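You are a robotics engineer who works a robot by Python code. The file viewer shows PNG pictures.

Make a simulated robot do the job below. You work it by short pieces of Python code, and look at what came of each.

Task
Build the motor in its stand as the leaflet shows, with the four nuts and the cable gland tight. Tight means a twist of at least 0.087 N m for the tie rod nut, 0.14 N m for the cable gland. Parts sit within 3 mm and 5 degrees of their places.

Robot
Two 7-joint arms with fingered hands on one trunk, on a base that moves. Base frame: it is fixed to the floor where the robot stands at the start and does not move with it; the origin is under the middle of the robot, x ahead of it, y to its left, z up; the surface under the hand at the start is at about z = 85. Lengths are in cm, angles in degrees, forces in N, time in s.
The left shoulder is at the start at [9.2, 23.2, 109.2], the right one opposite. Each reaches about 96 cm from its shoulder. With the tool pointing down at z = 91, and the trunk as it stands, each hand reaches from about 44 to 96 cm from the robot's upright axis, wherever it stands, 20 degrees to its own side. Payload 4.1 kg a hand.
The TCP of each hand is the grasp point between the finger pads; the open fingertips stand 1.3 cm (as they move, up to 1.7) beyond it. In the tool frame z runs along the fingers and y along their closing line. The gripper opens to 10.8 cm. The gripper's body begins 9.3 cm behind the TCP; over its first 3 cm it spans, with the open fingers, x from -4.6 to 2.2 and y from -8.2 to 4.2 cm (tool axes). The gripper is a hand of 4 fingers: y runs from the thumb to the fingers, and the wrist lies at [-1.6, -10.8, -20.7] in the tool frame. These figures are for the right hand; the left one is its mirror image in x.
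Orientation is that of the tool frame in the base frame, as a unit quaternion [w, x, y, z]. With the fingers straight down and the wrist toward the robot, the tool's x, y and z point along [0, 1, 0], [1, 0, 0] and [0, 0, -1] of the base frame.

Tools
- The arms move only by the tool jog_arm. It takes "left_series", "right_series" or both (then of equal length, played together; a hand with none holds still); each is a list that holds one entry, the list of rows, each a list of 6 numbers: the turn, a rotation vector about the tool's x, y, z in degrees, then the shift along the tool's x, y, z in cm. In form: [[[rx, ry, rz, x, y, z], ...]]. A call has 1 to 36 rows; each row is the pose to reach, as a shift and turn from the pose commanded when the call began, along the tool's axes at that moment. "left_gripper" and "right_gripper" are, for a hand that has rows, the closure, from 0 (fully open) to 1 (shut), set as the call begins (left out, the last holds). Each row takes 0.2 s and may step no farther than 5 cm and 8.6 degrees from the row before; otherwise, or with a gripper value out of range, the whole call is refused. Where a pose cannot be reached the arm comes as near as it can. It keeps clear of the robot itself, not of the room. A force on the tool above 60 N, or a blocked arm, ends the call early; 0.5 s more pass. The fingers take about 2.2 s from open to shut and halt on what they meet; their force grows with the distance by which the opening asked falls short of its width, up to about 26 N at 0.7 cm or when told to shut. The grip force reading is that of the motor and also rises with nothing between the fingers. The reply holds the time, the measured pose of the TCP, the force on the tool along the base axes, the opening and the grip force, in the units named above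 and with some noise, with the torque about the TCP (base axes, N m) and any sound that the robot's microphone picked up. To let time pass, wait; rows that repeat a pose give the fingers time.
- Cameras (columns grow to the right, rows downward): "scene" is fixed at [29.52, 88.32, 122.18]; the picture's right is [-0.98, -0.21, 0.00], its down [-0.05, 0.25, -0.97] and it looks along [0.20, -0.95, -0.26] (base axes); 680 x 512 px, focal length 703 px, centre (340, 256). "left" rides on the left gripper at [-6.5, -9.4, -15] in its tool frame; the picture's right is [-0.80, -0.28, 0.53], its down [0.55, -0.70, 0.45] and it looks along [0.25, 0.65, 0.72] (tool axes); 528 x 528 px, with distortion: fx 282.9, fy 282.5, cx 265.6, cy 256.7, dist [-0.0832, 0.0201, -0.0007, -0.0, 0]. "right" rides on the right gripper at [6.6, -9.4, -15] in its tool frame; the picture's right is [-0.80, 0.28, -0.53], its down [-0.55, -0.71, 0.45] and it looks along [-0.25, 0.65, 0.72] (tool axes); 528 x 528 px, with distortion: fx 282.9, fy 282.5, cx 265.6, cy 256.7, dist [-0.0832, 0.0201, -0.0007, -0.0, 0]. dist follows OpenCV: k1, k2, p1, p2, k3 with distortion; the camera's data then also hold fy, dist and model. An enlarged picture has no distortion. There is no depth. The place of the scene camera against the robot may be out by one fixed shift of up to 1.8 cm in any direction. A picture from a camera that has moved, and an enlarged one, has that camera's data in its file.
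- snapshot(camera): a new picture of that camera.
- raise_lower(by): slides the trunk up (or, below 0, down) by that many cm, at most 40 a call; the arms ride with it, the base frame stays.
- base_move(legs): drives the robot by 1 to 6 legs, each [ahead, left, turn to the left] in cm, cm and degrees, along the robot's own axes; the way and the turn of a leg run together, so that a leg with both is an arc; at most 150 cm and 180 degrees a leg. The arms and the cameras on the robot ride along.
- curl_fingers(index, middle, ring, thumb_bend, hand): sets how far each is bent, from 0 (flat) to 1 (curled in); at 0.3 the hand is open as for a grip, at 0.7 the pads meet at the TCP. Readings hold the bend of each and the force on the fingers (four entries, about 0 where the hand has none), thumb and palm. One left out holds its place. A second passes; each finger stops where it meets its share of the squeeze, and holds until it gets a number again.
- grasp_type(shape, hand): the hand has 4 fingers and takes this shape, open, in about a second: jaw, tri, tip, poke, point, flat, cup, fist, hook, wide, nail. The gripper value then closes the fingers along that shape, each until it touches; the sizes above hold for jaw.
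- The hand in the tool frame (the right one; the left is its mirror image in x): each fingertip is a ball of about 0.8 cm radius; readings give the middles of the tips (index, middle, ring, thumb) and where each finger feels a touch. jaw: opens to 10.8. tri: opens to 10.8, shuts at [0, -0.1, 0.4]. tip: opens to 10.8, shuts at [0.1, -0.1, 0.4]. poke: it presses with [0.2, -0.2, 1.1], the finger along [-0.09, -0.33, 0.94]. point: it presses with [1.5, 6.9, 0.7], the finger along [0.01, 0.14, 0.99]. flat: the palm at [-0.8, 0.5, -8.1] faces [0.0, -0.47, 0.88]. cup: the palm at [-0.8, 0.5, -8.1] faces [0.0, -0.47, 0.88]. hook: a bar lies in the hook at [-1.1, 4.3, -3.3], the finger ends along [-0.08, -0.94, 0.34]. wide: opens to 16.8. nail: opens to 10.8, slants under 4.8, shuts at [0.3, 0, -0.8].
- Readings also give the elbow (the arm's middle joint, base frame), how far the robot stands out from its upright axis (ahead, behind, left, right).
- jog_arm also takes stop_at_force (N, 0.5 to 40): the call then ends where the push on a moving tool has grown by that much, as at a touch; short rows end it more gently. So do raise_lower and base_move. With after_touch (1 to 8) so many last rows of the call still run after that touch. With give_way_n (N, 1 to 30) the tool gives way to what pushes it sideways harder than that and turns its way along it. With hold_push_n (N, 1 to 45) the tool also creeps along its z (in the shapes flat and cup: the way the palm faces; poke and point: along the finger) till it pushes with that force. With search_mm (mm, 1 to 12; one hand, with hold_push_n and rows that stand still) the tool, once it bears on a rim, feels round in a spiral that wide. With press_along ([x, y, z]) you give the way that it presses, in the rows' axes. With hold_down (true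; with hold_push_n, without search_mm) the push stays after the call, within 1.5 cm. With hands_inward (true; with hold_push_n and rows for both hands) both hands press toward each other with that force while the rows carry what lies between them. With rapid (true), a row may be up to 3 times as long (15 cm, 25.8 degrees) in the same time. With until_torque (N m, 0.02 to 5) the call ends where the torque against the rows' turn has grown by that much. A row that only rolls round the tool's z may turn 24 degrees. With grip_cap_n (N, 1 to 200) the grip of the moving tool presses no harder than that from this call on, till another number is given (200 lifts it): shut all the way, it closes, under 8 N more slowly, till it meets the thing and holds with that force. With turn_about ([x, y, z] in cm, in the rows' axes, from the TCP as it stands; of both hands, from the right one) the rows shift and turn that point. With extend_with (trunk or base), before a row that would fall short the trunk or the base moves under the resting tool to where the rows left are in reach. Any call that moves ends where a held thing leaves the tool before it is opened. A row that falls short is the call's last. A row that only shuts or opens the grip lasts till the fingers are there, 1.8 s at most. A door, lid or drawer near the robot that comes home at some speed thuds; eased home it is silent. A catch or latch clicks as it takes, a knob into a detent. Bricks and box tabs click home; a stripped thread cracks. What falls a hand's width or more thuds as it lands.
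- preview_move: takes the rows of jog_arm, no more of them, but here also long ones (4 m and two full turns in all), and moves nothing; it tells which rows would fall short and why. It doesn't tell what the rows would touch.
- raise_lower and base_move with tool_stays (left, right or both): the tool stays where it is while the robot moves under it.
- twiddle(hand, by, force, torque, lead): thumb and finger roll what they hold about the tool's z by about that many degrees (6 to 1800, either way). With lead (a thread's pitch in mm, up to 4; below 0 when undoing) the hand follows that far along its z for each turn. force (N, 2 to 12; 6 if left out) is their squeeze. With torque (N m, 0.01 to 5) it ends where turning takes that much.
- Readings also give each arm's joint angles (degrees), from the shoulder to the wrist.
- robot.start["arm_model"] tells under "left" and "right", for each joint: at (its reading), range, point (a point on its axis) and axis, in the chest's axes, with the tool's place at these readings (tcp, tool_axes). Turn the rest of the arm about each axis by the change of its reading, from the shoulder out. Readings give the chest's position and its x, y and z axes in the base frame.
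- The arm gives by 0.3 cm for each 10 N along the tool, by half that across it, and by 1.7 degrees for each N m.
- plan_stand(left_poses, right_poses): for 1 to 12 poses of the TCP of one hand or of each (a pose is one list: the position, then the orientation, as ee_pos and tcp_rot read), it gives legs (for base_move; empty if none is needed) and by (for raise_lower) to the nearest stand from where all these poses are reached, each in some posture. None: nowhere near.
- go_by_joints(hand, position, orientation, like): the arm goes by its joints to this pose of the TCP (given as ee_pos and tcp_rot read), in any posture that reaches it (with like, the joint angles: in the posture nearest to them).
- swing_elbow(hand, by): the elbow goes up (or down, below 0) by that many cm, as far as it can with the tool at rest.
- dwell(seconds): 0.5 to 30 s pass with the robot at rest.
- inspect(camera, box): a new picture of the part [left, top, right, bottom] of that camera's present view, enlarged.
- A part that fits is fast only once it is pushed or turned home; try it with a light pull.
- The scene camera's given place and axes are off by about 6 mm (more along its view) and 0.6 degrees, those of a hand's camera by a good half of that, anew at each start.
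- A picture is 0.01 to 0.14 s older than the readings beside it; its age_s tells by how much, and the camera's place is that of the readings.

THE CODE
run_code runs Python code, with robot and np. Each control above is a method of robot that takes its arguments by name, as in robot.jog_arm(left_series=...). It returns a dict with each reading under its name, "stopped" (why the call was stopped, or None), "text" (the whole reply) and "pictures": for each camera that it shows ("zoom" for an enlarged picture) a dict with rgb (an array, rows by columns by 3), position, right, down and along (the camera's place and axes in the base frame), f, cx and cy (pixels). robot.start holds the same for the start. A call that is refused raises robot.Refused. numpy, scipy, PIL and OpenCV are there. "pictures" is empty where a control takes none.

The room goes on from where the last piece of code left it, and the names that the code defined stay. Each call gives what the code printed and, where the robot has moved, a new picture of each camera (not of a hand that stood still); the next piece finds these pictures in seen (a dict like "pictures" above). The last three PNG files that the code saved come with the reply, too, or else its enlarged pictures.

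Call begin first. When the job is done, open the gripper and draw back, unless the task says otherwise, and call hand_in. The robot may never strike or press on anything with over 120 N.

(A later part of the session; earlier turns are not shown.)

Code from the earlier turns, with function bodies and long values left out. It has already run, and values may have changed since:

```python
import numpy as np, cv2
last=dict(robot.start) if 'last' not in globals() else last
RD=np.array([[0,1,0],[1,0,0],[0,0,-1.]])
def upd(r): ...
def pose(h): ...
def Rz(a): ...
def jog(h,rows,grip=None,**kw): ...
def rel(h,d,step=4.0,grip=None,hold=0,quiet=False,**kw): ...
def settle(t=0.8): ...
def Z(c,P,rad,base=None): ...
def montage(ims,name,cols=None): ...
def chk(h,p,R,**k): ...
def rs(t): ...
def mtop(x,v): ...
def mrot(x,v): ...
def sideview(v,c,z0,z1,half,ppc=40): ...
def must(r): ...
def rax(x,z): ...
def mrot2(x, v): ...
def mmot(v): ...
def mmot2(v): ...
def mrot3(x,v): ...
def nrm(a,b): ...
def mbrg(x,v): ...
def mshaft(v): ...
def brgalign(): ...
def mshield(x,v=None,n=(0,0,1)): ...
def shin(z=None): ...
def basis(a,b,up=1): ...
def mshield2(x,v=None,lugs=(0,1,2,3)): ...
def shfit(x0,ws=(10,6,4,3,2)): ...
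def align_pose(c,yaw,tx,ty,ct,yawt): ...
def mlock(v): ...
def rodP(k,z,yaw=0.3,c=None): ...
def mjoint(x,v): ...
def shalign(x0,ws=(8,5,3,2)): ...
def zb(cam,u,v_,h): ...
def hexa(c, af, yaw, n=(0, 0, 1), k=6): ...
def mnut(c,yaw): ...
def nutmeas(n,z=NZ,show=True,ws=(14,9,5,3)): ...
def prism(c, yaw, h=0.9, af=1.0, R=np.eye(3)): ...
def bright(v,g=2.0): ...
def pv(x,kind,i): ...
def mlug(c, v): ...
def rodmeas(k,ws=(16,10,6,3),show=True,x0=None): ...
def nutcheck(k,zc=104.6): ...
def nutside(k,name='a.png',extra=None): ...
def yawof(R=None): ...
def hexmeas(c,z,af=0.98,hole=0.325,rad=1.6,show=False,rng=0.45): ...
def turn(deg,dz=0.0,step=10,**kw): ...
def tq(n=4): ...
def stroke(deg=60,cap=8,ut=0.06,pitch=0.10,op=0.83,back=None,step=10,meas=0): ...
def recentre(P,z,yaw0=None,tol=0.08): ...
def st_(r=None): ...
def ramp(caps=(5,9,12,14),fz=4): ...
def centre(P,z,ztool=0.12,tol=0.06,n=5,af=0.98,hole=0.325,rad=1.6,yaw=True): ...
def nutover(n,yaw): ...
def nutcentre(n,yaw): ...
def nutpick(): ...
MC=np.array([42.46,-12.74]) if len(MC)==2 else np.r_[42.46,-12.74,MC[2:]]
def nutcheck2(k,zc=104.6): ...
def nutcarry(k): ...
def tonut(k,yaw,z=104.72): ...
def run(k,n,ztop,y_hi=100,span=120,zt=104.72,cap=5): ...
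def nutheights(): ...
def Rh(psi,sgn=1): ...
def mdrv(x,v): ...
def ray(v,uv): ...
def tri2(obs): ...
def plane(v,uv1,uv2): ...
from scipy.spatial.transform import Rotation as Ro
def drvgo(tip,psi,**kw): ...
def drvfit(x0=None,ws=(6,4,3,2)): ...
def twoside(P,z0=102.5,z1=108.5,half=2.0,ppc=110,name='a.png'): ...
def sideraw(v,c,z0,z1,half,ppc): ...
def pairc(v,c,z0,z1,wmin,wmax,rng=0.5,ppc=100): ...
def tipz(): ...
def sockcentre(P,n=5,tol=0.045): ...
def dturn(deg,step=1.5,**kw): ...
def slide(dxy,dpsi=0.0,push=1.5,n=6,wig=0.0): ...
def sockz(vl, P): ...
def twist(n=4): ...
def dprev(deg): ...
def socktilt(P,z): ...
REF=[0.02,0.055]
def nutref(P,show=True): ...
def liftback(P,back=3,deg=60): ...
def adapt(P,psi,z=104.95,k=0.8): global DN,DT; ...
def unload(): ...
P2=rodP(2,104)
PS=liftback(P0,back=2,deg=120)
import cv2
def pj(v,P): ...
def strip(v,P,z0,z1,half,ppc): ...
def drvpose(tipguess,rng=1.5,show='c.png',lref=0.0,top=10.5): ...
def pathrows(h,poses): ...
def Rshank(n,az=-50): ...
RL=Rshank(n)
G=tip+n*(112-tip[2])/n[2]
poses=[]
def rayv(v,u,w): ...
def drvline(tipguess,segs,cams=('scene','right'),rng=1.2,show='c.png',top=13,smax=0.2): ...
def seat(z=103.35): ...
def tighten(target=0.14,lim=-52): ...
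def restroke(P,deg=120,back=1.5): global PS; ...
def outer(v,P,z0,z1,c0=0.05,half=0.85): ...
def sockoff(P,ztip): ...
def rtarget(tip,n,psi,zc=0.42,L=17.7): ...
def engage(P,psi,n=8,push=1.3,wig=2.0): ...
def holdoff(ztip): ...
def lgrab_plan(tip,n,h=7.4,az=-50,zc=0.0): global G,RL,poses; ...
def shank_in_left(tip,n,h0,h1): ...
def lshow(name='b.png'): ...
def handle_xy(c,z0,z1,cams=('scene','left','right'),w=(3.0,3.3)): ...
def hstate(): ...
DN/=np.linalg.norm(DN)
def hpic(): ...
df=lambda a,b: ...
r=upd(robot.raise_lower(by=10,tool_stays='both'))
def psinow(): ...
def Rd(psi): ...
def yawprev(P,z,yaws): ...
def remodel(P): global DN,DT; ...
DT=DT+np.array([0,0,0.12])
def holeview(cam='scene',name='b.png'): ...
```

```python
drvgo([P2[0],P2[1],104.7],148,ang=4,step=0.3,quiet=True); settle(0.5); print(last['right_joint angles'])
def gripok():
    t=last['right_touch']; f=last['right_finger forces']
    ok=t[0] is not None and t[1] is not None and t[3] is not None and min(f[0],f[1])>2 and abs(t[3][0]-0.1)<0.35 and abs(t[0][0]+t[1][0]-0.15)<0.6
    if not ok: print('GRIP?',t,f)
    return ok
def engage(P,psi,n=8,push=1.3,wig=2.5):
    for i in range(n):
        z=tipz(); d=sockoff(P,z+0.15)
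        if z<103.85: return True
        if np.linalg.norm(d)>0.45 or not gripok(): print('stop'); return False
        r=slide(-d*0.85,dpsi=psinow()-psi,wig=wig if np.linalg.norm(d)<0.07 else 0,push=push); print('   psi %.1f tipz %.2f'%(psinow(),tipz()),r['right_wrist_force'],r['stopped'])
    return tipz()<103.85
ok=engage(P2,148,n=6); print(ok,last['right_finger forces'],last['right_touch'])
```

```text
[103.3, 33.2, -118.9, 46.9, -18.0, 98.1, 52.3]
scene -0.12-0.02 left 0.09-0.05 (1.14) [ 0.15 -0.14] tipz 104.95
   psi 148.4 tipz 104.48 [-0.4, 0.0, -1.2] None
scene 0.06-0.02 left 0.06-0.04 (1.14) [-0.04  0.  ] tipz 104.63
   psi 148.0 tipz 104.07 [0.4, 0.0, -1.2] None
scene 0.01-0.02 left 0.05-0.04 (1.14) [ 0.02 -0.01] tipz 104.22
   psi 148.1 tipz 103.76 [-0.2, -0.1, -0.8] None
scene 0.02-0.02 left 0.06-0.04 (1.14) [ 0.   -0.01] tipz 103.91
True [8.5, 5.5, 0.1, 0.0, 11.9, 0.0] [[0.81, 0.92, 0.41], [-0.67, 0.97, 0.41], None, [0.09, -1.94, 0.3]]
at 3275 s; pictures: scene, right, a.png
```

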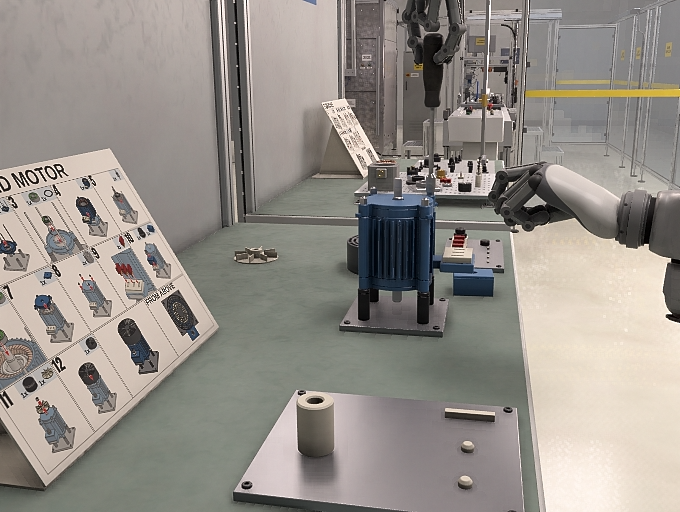

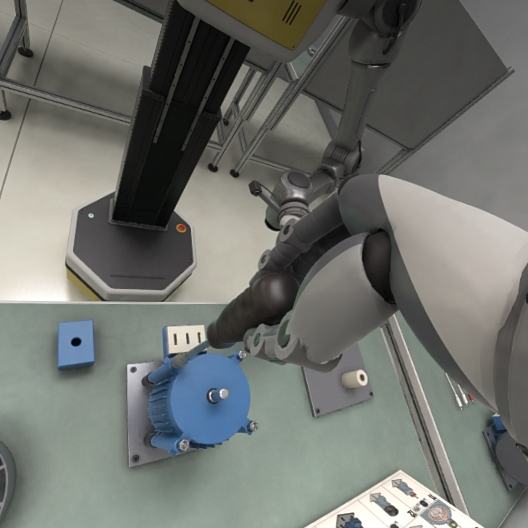

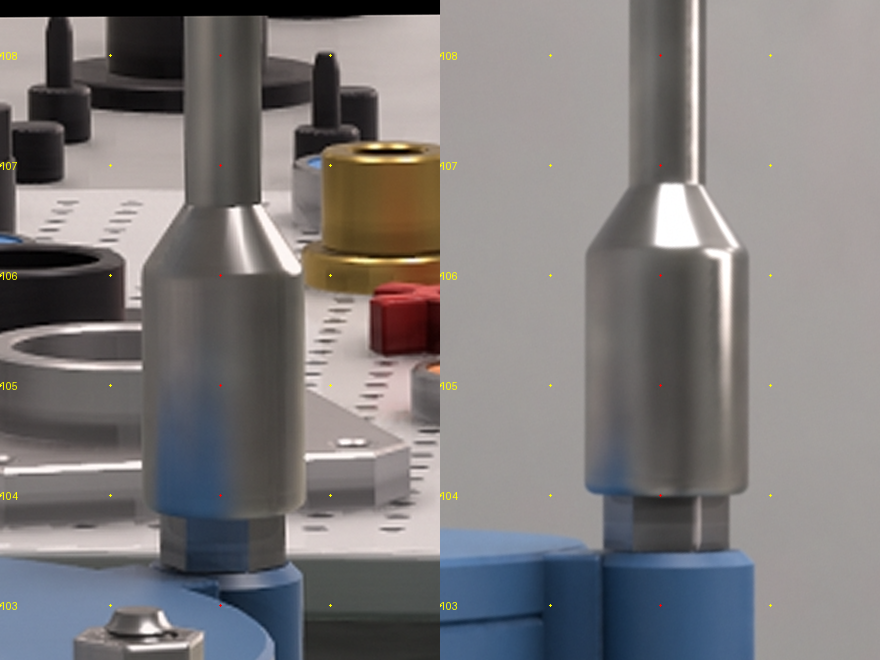

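```python
def tighten(target=0.145,lim=34):
    t=0
    while psinow()>lim+2:
        if t<0.05: r=dturn(min(30,psinow()-lim),step=1.5,until_torque=0.07)
        else: r=dturn(min(8 if t<0.10 else 4,psinow()-lim),step=1.0)
        t,F,T=twist(4)
        print('psi %.1f tipz %.2f twist %.3f'%(psinow(),tipz(),t),F,str(r['stopped'])[:40],r.get('sound'),last['right_finger forces'][:5],last['right_joint angles'][6])
        if np.linalg.norm(F[:2])>2.5 or tipz()>103.75 or not gripok() or 'out of reach' in r['text']: print('check'); return False
        if t>target-0.015:
            t,F,T=twist(10); print('  mean',t)
            if t>target-0.005: return True
    return False
seat(103.4); print(tighten())
twoside(P2); print(last['right_touch'])
```

```text
seat 103.35431950065654 None
psi 118.1 tipz 103.40 twist 0.015 [ 0.04 -0.17 -2.24] None None [8.4, 5.4, 0.1, 0.0, 11.9] 76.6
psi 87.8 tipz 103.50 twist -0.023 [ 0.05  0.04 -0.2 ] None None [9.7, 5.6, 0.0, 0.0, 12.8] 100.4
psi 57.9 tipz 103.42 twist -0.001 [ 0.19 -0.17  0.05] None None [9.6, 5.5, 0.0, 0.0, 12.9] 127.5
psi 34.0 tipz 103.37 twist 0.005 [-0.15 -0.15 -0.81] None None [9.0, 4.6, 0.0, 0.0, 12.3] 151.7
False
[[0.89, 0.97, 0.4], [-0.64, 0.9, 0.36], None, [0.1, -1.93, 0.32]]
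at 3303 s; pictures: scene, right, a.png
```

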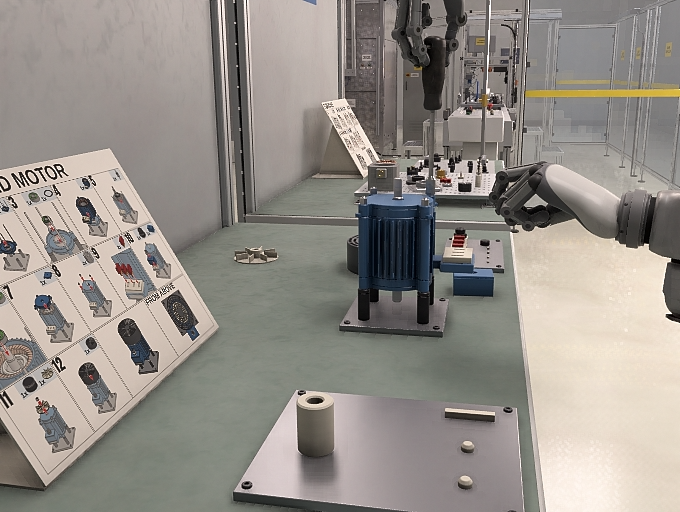

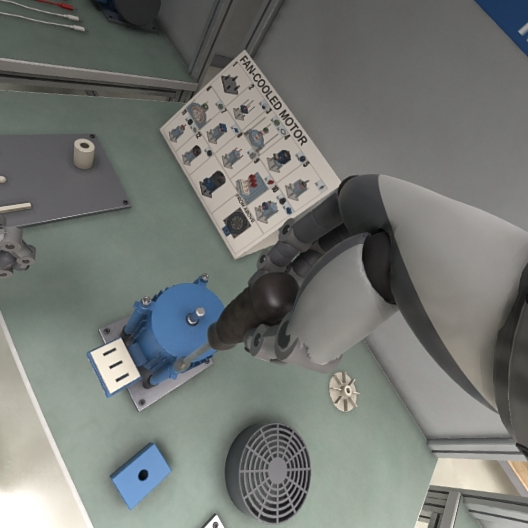

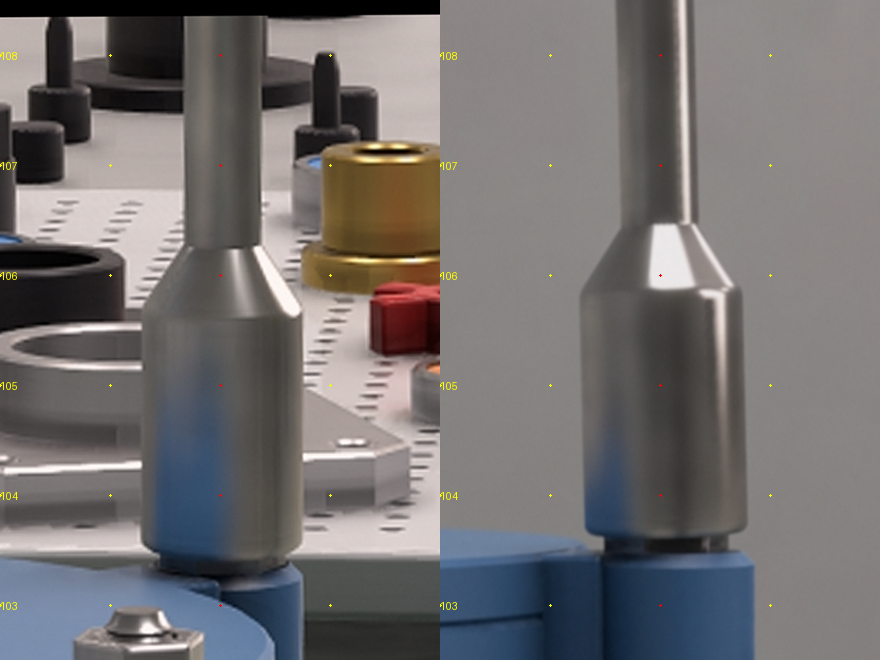

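```python
def restroke(P,deg=120,back=1.5):
    global PS
    dturn(-back,step=1.0); ps=psinow()
    r=rel('right',[0,0,104.9-tipz()],step=0.3,stop_at_force=6,quiet=True)
    if r['stopped']: print(r['stopped']); return False
    PS=ps+deg; drvgo([P[0],P[1],105.0],PS,ang=5,step=0.5,quiet=True); settle(0.5)
    remodel(P)
    drvgo([P[0],P[1],104.65],PS,ang=2,step=0.3,quiet=True); settle(0.5)
    ok=engage(P,PS,n=7); print(ok,last['right_finger forces'],last['right_touch']); return ok
restroke(P2)
```

```text
scene 0.22-0.02 left -0.11-0.04 (1.12) [-0.22  0.3 ] tipz 105.14
scene [4.85 0.   0.02]
left [2.76 0.28 0.1 ]
tip [ 37.96 -17.11 104.99] [ -0.9  -10.86  99.4 ] DT [-0.14 -0.26 20.05] DN [ 11.88  -2.85 -99.25] axis at grip [ 2.22 -0.82  0.35]
NOT UPDATED
scene -0.41-0.02 left -0.08-0.05 (1.13) [ 0.44 -0.09] tipz 104.90
   psi 155.2 tipz 104.47 [0.7, 0.0, -1.4] None
scene -0.03-0.02 left 0.02-0.04 (1.13) [0.05 0.  ] tipz 104.62
   psi 155.1 tipz 104.28 [-0.6, 0.2, -1.2] None
scene 0.10-0.02 left 0.12-0.04 (1.12) [-0.08 -0.04] tipz 104.43
   psi 155.3 tipz 103.71 [-0.2, -0.2, -0.7] None
scene -0.11-0.02 left -0.02-0.04 (0.00) [0.13 0.  ] tipz 103.86
True [12.5, 2.4, 0.0, 0.0, 13.2, 0.0] [[0.99, 0.93, 0.38], [-0.52, 0.68, 0.88], None, [-0.01, -1.84, 0.3]]
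at 3318 s; pictures: scene, right, c.png, a.png
```

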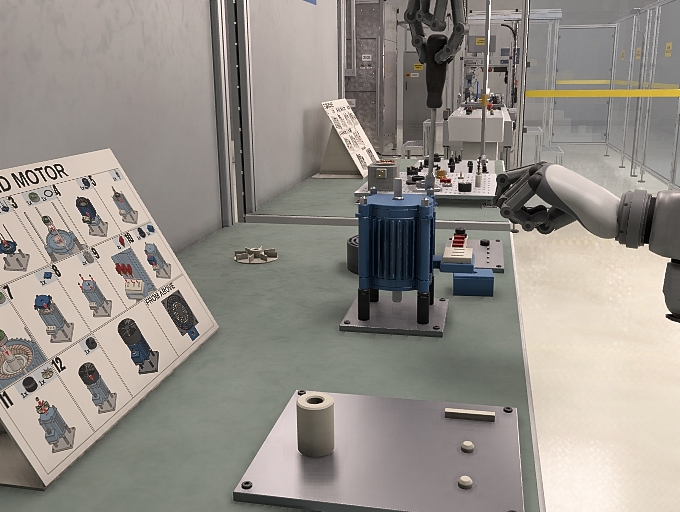

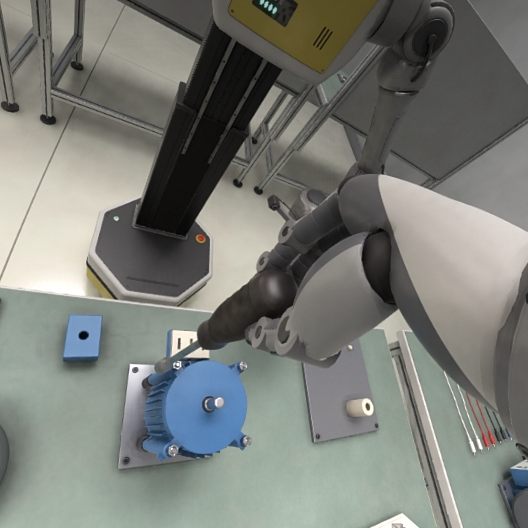

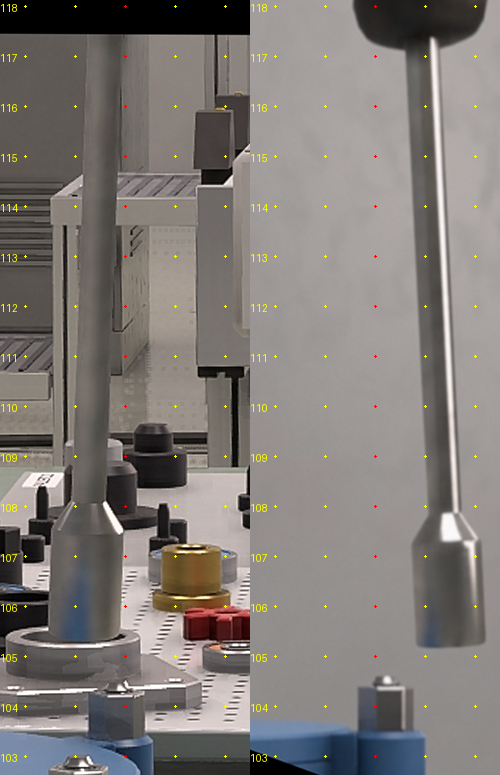

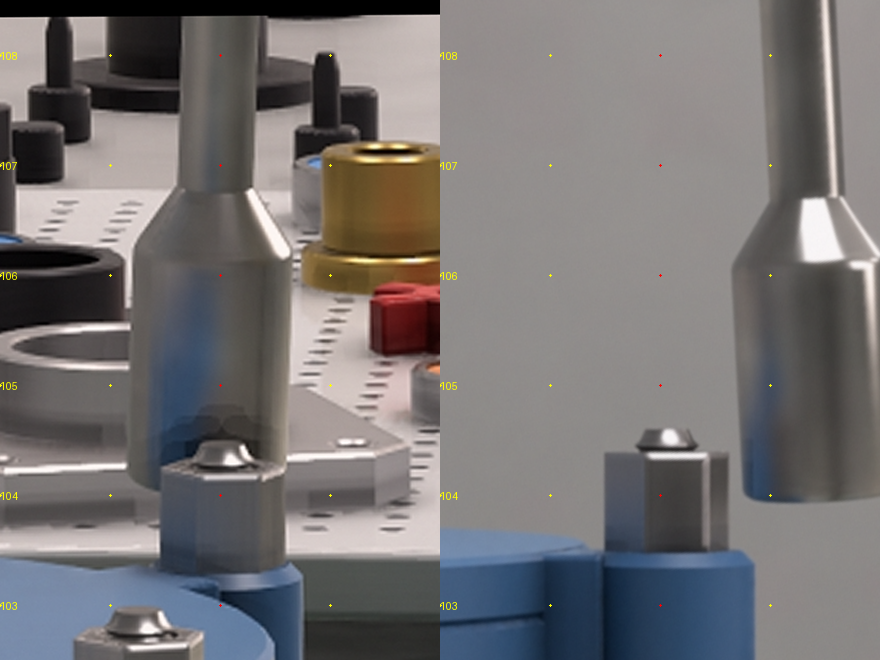

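```python
for k in ['clock','right_ee_pos','right_gripper_width','right_grip_force','right_bend','right_finger forces','right_fingertips','right_touch','right_wrist_force','right_joint angles']: print(k,last.get(k))
tip,n=drvpose([38.45,-18.9,103.85],lref=REF[1],rng=0.5); p,R=pose('right'); dt=R.T@(tip-p); dn=R.T@n; print(tip,n*100,dt,dn*100,'axis at grip',dt-dn*(dt[2]-0.35)/dn[2])
montage([Z(cam,p,5)['rgb'] for cam in ('scene','left','right')],'b.png',3)
```

```text
clock 3317.6
right_ee_pos [37.53, -16.52, 123.76]
right_gripper_width 1.48
right_grip_force 15.9
right_bend [0.67, 0.69, 1.0, 0.6]
right_finger forces [12.5, 2.4, 0.0, 0.0, 13.2, 0.0]
right_fingertips [[1.06, 1.26, 0.44], [-0.91, 0.98, 0.32], [-2.78, -0.37, -7.12], [-0.11, -2.01, 0.24]]
right_touch [[0.99, 0.93, 0.38], [-0.52, 0.68, 0.88], None, [-0.01, -1.84, 0.3]]
right_wrist_force [-0.2, -0.2, -0.7]
right_joint angles [100.6, 32.1, -112.1, 45.1, -26.2, 102.2, 48.8]
scene [6.59 0.03 0.03]
left [ 4.95  0.11 -0.05]
[ 38.46 -18.97 103.85] [-3.95  8.72 99.54] [ 1.41 -2.   19.93] [ -4.11   7.9  -99.6 ] axis at grip [ 0.6  -0.44  0.35]
at 3318 s; pictures: c.png, b.png
```

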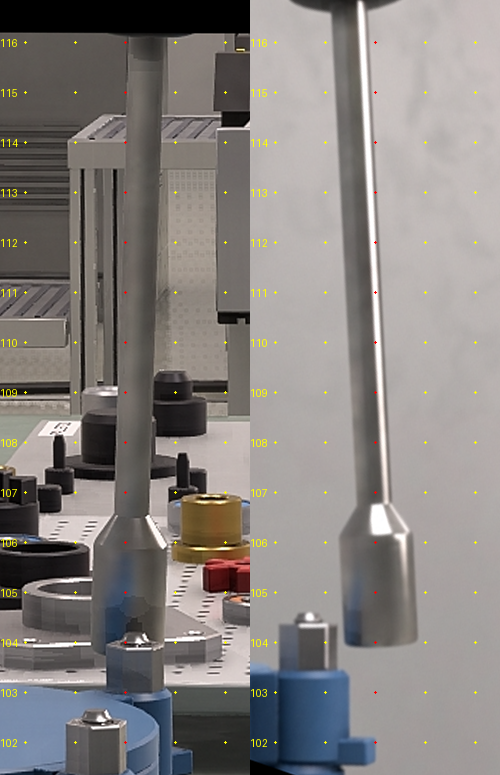

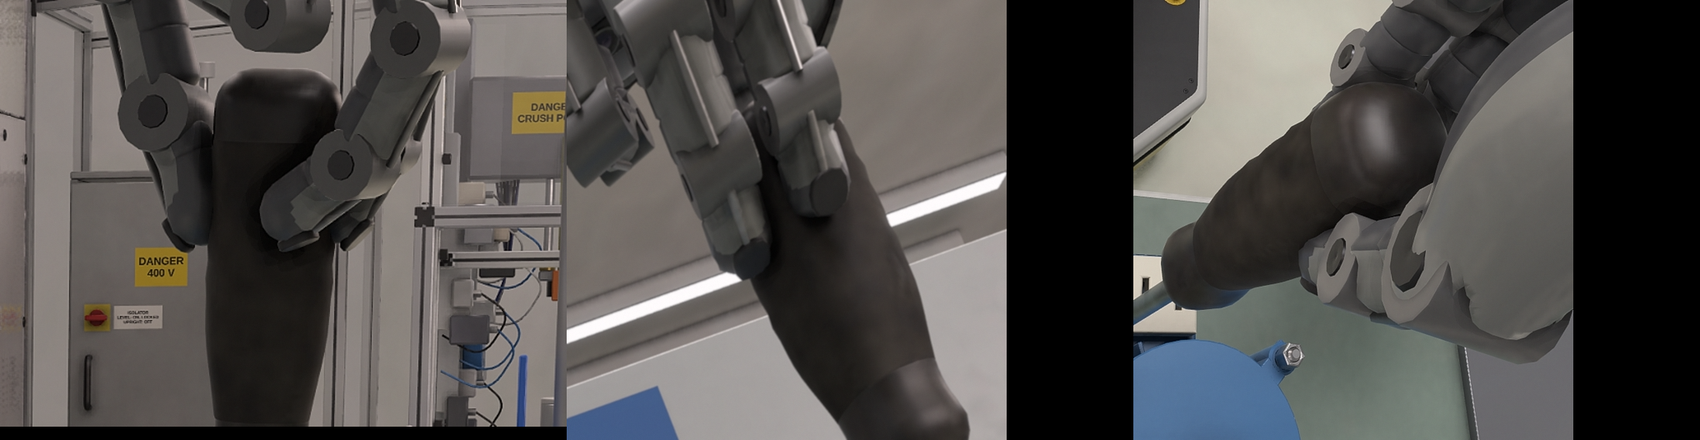

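```python
def motor_clear(W):
    obs=[(np.array(MC[:2]),7.6,103.4),(np.array(MC[:2]),0.8,106.6)]+[(rodP(k,104)[:2],0.7,104.5) for k in range(4)]+[(np.array([33.4,-12.75]),4.5,96)]
    dmin=99
    for c,r_,zt in obs:
        dr=np.maximum(np.linalg.norm(W[:,:2]-c,axis=1)-r_,0); dz=np.maximum(W[:,2]-zt,0); dmin=min(dmin,np.hypot(dr,dz).min())
    return dmin
LB=np.array([[x,y,z] for x in (-2.5,4.6) for y in (-8.2,-2,4.2) for z in (-12.3,-9.3)]+[[x,y,z] for x in (-1.8,3.7) for y in (3,6) for z in (-6,-3,1.2)]+[[x,y,z] for x in (-1,1.2) for y in (-2.5,-6) for z in (-6,-3,1.2)],float)
def lgrab_plan(tip,n,h=8.2,az=-40,zc=0.05):
    global poses,RL,G
    RL=Rshank(n,az); G=tip+n*h-RL[:,2]*zc+RL[:,1]*0.3
    pl,Rl=pose('left'); rv=Ro.from_matrix(Rl.T@RL).as_rotvec(); ang=np.degrees(np.linalg.norm(rv)); N=int(np.ceil(ang/8.2)); pre=G-RL[:,2]*3.5; poses=[]
    for i in range(1,N+1):
        f=i/N; pn=pl+(pre-pl)*np.array([f**1.6,f**1.1,min(1,f*1.7)]); poses.append((pn,Rl@Ro.from_rotvec(rv*f).as_matrix()))
    print('clearance',[round(float(motor_clear(pn+LB@Rn.T)),1) for pn,Rn in poses+[(G,RL)]])
    print(robot.preview_move(left_series=[pathrows('left',poses+[(G,RL)])])['text'][:100]); chk('left',G,RL)
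lgrab_plan(tip,n,h=8.6); print(G,RL)
```

```text
clearance [8.7, 8.3, 8.2, 7.5, 6.9, 6.3, 5.2, 4.8, 4.0, 2.1, 2.2]
left hand would fall short: row 11 (row 11: the arm would meet the robot's body; short by 3.5 cm and
chk [ 38.27 -17.96 112.39] q [ 10. -16. -28.  82. -90. -30. 172.] e0.35 m0 minz 106.5 elbow [-12.   4. 102.]
[ 38.27 -17.96 112.39] [[ 0.04  0.64  0.77]
 [-0.09  0.77 -0.64]
 [-1.   -0.04  0.09]]
at 3318 s; pictures: scene
```

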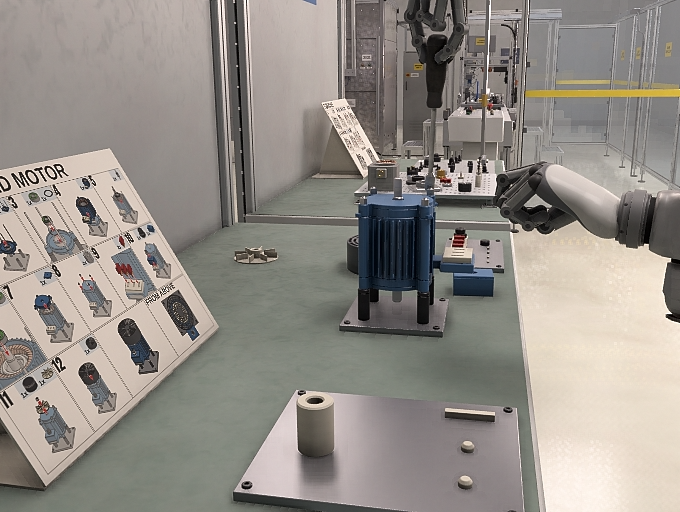

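```python
for az in (-50,-60,-70,-80):
    print(az); lgrab_plan(tip,n,h=8.8,az=az)
```

```text
-50
clearance [8.7, 8.5, 8.5, 7.5, 6.7, 6.2, 5.2, 4.9, 3.4, 1.9, 2.0]
every row is in reach
left fingertips at the last pose, as now bent (base frame): [[37.5, -15.9, 113
chk [ 38.31 -17.97 112.6 ] q [ 13.  -8. -31.  84. -80. -24. 171.] e0.00 m1 minz 106.8 elbow [-10.   9. 101.]
-60
clearance [8.7, 8.5, 8.3, 7.3, 6.4, 6.0, 5.1, 4.8, 2.8, 2.0, 2.0]
every row is in reach
left fingertips at the last pose, as now bent (base frame): [[37.9, -15.9, 113
chk [ 38.34 -18.01 112.6 ] q [ 10. -13. -25.  87. -48.  -9. 133.] e0.00 m10 minz 106.8 elbow [-12.   6. 102.]
-70
clearance [8.7, 8.5, 8.4, 7.3, 6.4, 5.9, 5.4, 4.9, 3.8, 2.6, 2.3, 2.1]
every row is in reach
left fingertips at the last pose, as now bent (base frame): [[38.3, -15.9, 113
chk [ 38.37 -18.05 112.61] q [ 15.  -4. -31.  91. -16. -11. 113.] e0.00 m19 minz 106.8 elbow [ -8.  12. 101.]
-80
clearance [8.6, 8.4, 8.2, 7.0, 6.1, 5.6, 5.2, 4.9, 3.3, 2.6, 2.2, 2.1]
every row is in reach
left fingertips at the last pose, as now bent (base frame): [[38.7, -16.0, 113
chk [ 38.4  -18.1  112.61] q [ 20.   6. -36.  94.  13. -11.  96.] e0.00 m29 minz 106.7 elbow [ -4.  17. 102.]
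at 3318 s; pictures: scene
```

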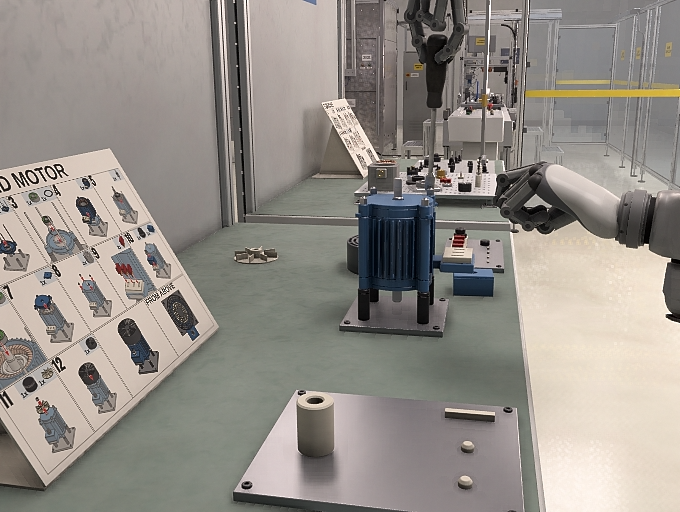

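```python
lgrab_plan(tip,n,h=8.8,az=-65,zc=0.0)
rows=pathrows('left',poses+[(G,RL)])
r=upd(robot.grasp_type(shape='jaw',hand='left')); print(r['right_touch'],r['right_finger forces'])
r=upd(robot.jog_arm(left_series=[rows],right_series=[[[0.]*6 for _ in rows]],left_gripper=0.72,grip_cap_n=8))
for k in ['clock','stopped','left_finger forces','left_wrist_force','right_wrist_force','right_finger forces','right_fingertips','right_touch']: print(k,r.get(k))
def lshow(name='b.png',cams=('right','left','scene')):
    pl,Rl=pose('left'); ims=[]
    for cam in cams:
        v=Z(cam,pl+[0,0,0.8],4.8); im=v['rgb'].copy(); 
        for t_ in last['left_fingertips']:
            u=pj(v,pl+Rl@np.array(t_)); cv2.circle(im,(int(u[0]),int(u[1])),3,(255,0,0),-1)
        for zz_,col in ((0,(0,255,0)),(0.5,(255,255,0)),(-0.5,(0,255,255))):
            for x_ in np.arange(-4,4.1,0.5):
                u=pj(v,pl+Rl@np.array([x_,-0.35,zz_])); cv2.circle(im,(int(u[0]),int(u[1])),1,col,-1)
        ims.append(im)
    montage(ims,name,len(cams))
lshow()
```

```text
clearance [8.6, 8.5, 8.1, 7.1, 6.2, 5.8, 5.0, 4.4, 2.7, 2.1, 2.0]
every row is in reach
left fingertips at the last pose, as now bent (base frame): [[38.1, -15.9, 113
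chk [ 38.38 -18.07 112.61] q [ 12.  -9. -28.  89. -31. -10. 122.] e0.00 m14 minz 106.8 elbow [-10.   9. 101.]
[[1.03, 0.97, 0.39], [-0.46, 0.72, 0.91], None, [0.05, -1.85, 0.25]] [12.6, 2.5, 0.0, 0.0, 13.2, 0.0]
clock 3321.4
stopped None
left_finger forces [0.1, 0.1, 0.0, 0.1, 0.1, 0.1]
left_wrist_force [-0.6, -0.1, -0.2]
right_wrist_force [0.3, -0.6, -1.2]
right_finger forces [7.2, 2.0, 0.0, 0.1, 6.5, 0.0]
right_fingertips [[0.92, 1.26, 0.36], [-1.06, 0.91, 0.38], [-2.78, -0.37, -7.12], [-0.11, -2.01, 0.24]]
right_touch [[0.9, 1.16, 0.4], [-0.57, 0.81, 0.9], None, [0.01, -1.75, 0.34]]
at 3321 s; pictures: scene, left, b.png
```

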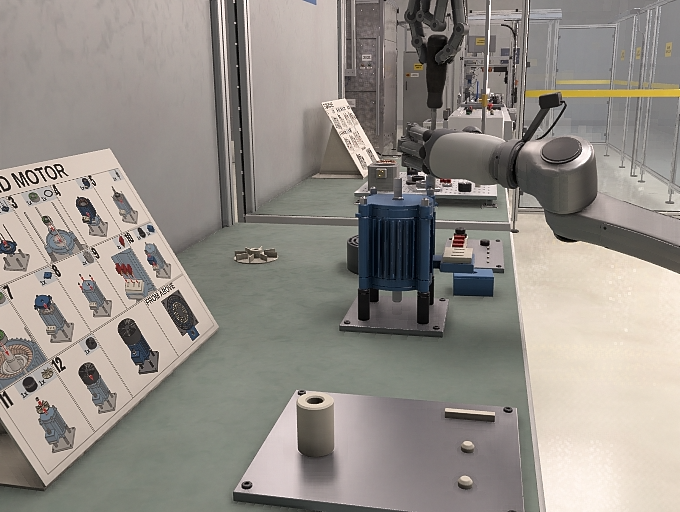

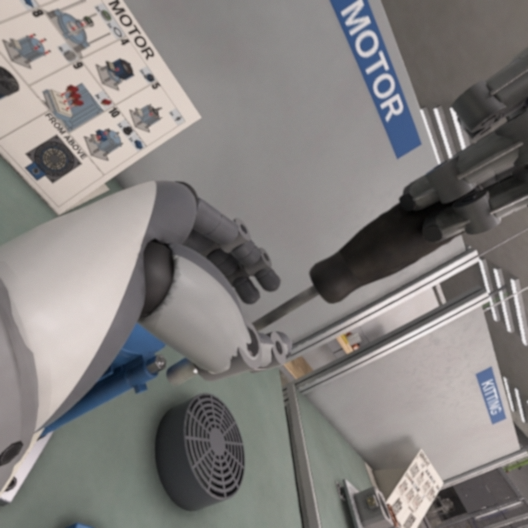

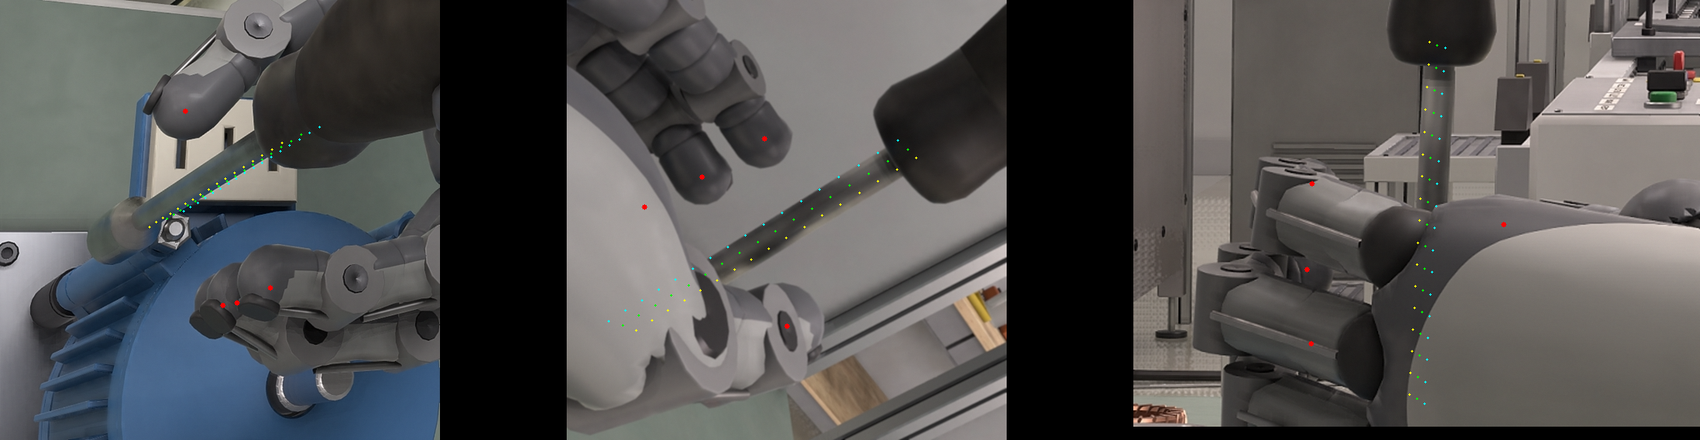

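```python
r=jog('left',[[0,0,0,0,-0.12,-0.05]]*2,grip=1.0,grip_cap_n=10)
for i in range(3):
    if r['left_finger forces'][4]>6: break
    r=jog('left',[[0]*6]*3)
for k in ['clock','left_gripper_width','left_finger forces','left_fingertips','left_touch','left_wrist_force','right_wrist_force','right_finger forces','right_touch']: print(k,r.get(k))
lshow()
```

```text
clock 3324.1
left_gripper_width 0.01
left_finger forces [5.0, 1.0, 2.1, 0.0, 8.0, 0.0]
left_fingertips [[-0.78, 0.26, 0.41], [0.99, 0.38, 0.24], [2.84, 0.5, 0.11], [-0.08, -1.08, 0.3]]
left_touch [[-0.87, -0.02, -0.22], [1.0, -0.08, -0.04], [2.79, -0.02, -0.28], [-0.03, -0.65, -0.2]]
left_wrist_force [0.6, -1.8, -0.6]
right_wrist_force [0.2, 0.6, 0.4]
right_finger forces [6.9, 2.5, 0.0, 0.1, 6.3, 0.1]
right_touch [[0.81, 1.0, 0.41], [-0.53, 0.8, 1.01], None, [0.01, -1.83, 0.28]]
at 3324 s; pictures: scene, left, b.png
```

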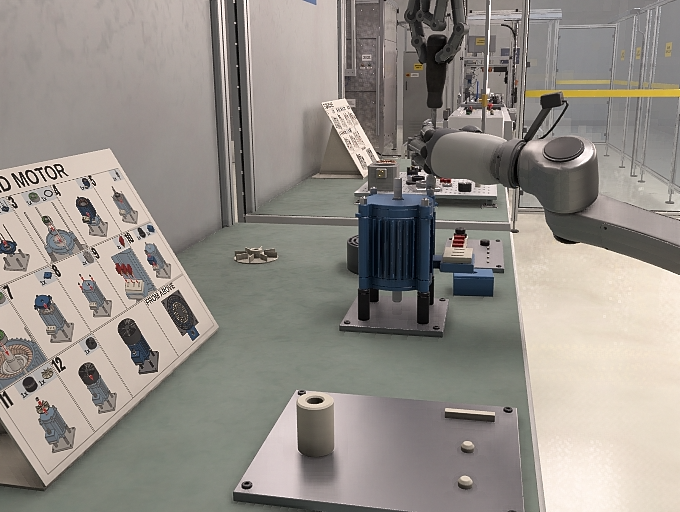

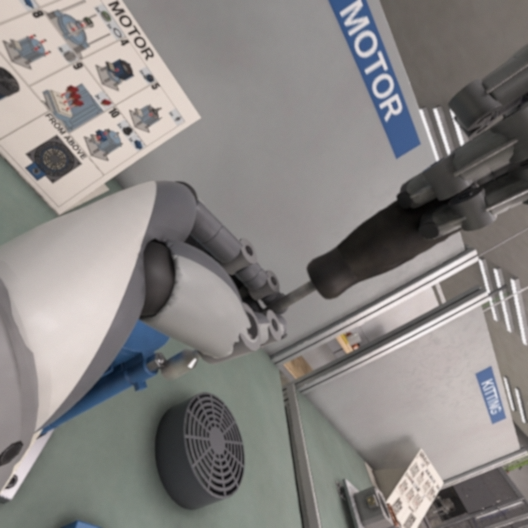

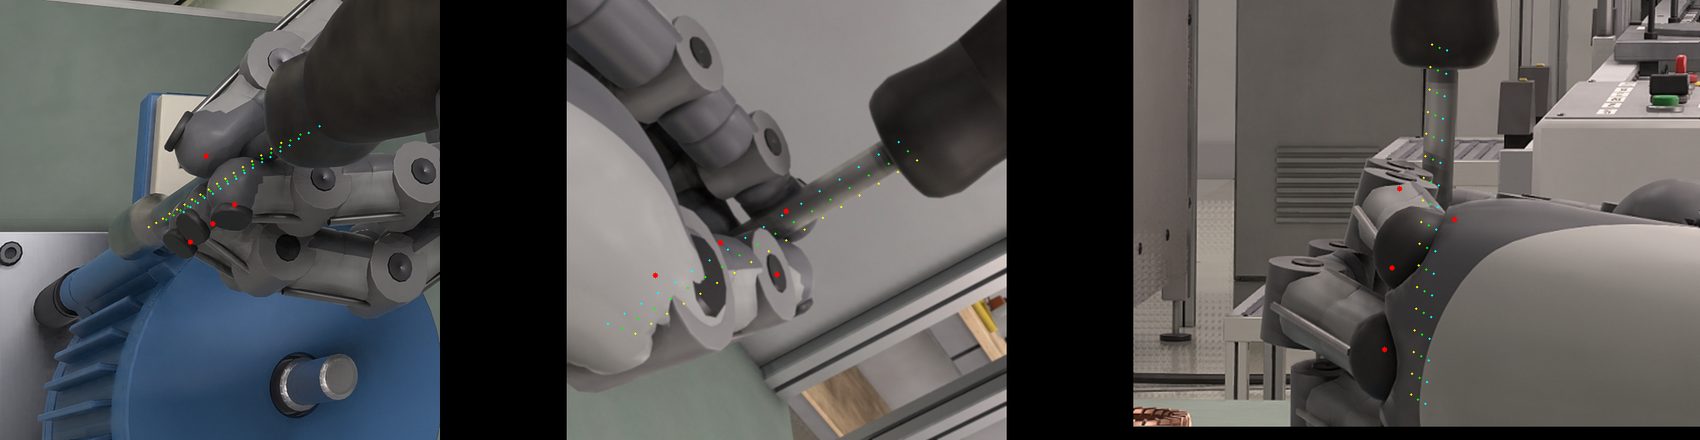

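```python
pl,Rl=pose('left'); p,R=pose('right')
Gs=pl+Rl@np.array([0,-0.36,-0.38]); Hs=p+R@np.array([0.58,-0.44,0.35]); n=(Hs-Gs)/np.linalg.norm(Hs-Gs); print(Gs,Hs,n)
axq=np.cross(n,[0,0,1]); rvq=axq/np.linalg.norm(axq)*np.arcsin(np.linalg.norm(axq)); up=np.array([0,0,1.3])
RLn=Rshank(np.array([0,0,1.]),-65); Gn=Gs+up+RLn[:,1]*0.38-RLn[:,2]*0.08; rvl=Ro.from_matrix(Rl.T@RLn).as_rotvec()
pr=[(p,R)]*2; pls=[(pl,Rl)]*2
for f in (0.25,0.5,0.75,1,1):
    Q=Ro.from_rotvec(rvq*f).as_matrix(); pr.append((Gs+up*min(1,f*1.5)+Q@(p-Gs),Q@R)); pls.append((pl+(Gn-pl)*f,Rl@Ro.from_rotvec(rvl*f).as_matrix()))
r=upd(robot.jog_arm(left_series=[pathrows('left',pls)],right_series=[pathrows('right',pr)],left_gripper=0.82))
for k in ['clock','stopped','left_gripper_width','left_finger forces','right_wrist_force','right_finger forces','right_fingertips','right_touch']: print(k,r.get(k))
lshow(cams=('left','scene'))
```

```text
[ 37.96 -18.11 112.57] [ 37.66 -17.29 123.45] [-0.03  0.08  1.  ]
clock 3327.0
stopped None
left_gripper_width 2.01
left_finger forces [0.0, 0.0, 0.0, 0.0, 0.1, 0.0]
right_wrist_force [0.6, -0.1, -0.7]
right_finger forces [6.8, 1.3, 0.0, 0.0, 6.4, 0.0]
right_fingertips [[0.94, 1.23, 0.44], [-1.02, 1.09, 0.35], [-2.78, -0.37, -7.12], [-0.06, -2.09, 0.37]]
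right_touch [[0.71, 1.05, 0.38], [-0.42, 0.84, 0.71], None, [0.06, -1.79, 0.36]]
at 3327 s; pictures: scene, right, left, b.png
```

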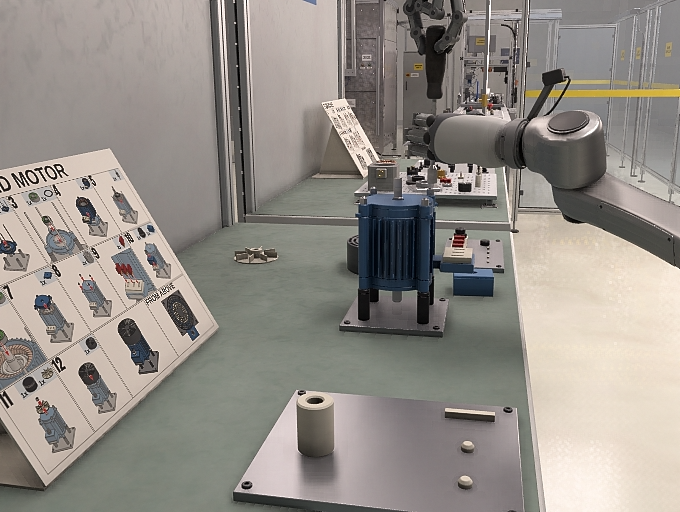

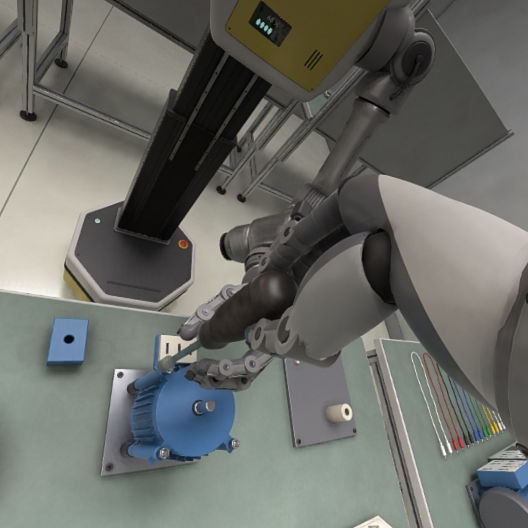

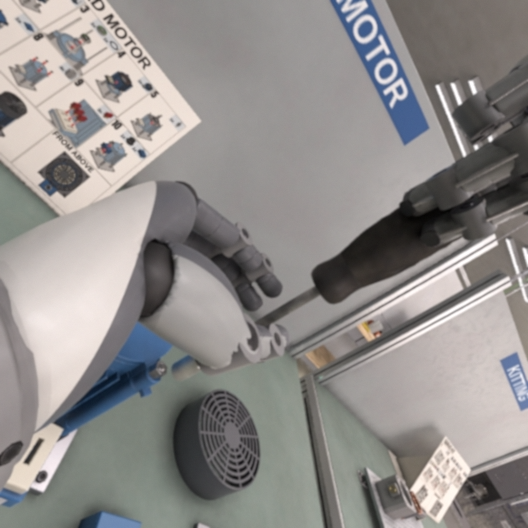

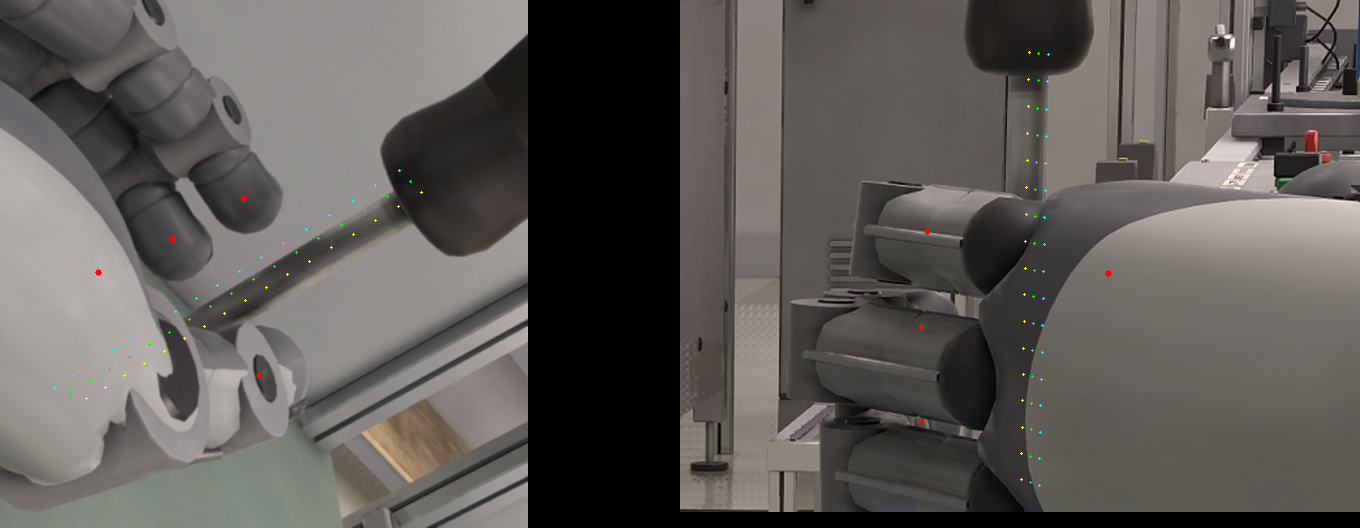

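```python
pl,Rl=pose('left'); v=Z('right',pl+[0,0,-1],3.0); im=cv2.resize(v['rgb'],None,fx=1.6,fy=1.6)
for t_ in last['left_fingertips']:
    u=pj(v,pl+Rl@np.array(t_))*1.6; cv2.circle(im,(int(u[0]),int(u[1])),4,(255,0,0),-1)
for y_,col in ((-0.35,(0,255,0)),(0.15,(255,255,0)),(-0.85,(0,255,255))):
    for x_ in np.arange(-3,6.1,0.5):
        u=pj(v,pl+Rl@np.array([x_,y_,0.4]))*1.6; cv2.circle(im,(int(u[0]),int(u[1])),2,col,-1)
montage([im],'b.png'); print(last['left_fingertips'])
```

```text
[[-0.75, 1.64, 0.41], [1.03, 1.74, 0.39], [2.77, 1.83, 0.07], [0.14, -1.94, 0.28]]
at 3327 s; pictures: b.png
```

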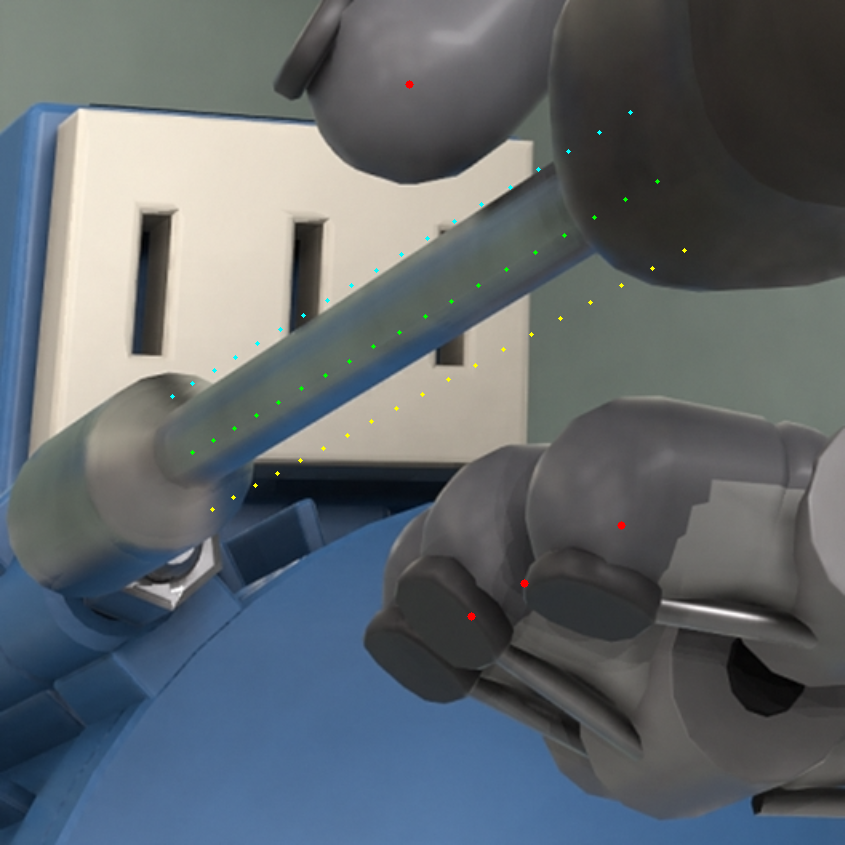

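```python
r=jog('left',[[0,0,0,0,0,0.3]]*2)
r=jog('left',[[0]*6]*3,grip=1.0,grip_cap_n=10)
for i in range(3):
    if r['left_finger forces'][4]>6: break
    r=jog('left',[[0]*6]*2)
for k in ['clock','left_gripper_width','left_finger forces','left_fingertips','left_touch','left_wrist_force','right_wrist_force','right_finger forces','right_touch']: print(k,r.get(k))
lshow(cams=('left','scene'))
```

```text
clock 3329.7
left_gripper_width 0.27
left_finger forces [4.0, 2.9, 2.2, 0.1, 9.6, 0.1]
left_fingertips [[-0.94, 0.61, 0.38], [0.87, 0.57, 0.36], [2.79, 0.75, 0.11], [-0.04, -1.18, 0.3]]
left_touch [[-0.92, 0.03, 0.35], [0.99, 0.1, 0.29], [2.8, 0.12, -0.03], [-0.02, -0.61, 0.27]]
left_wrist_force [0.5, -0.6, -0.7]
right_wrist_force [0.4, 0.9, -0.6]
right_finger forces [6.5, 1.3, 0.1, 0.0, 6.7, 0.1]
right_touch [[0.87, 1.04, 0.5], [-0.5, 0.76, 0.79], None, [0.0, -1.77, 0.27]]
at 3330 s; pictures: scene, left, b.png
```

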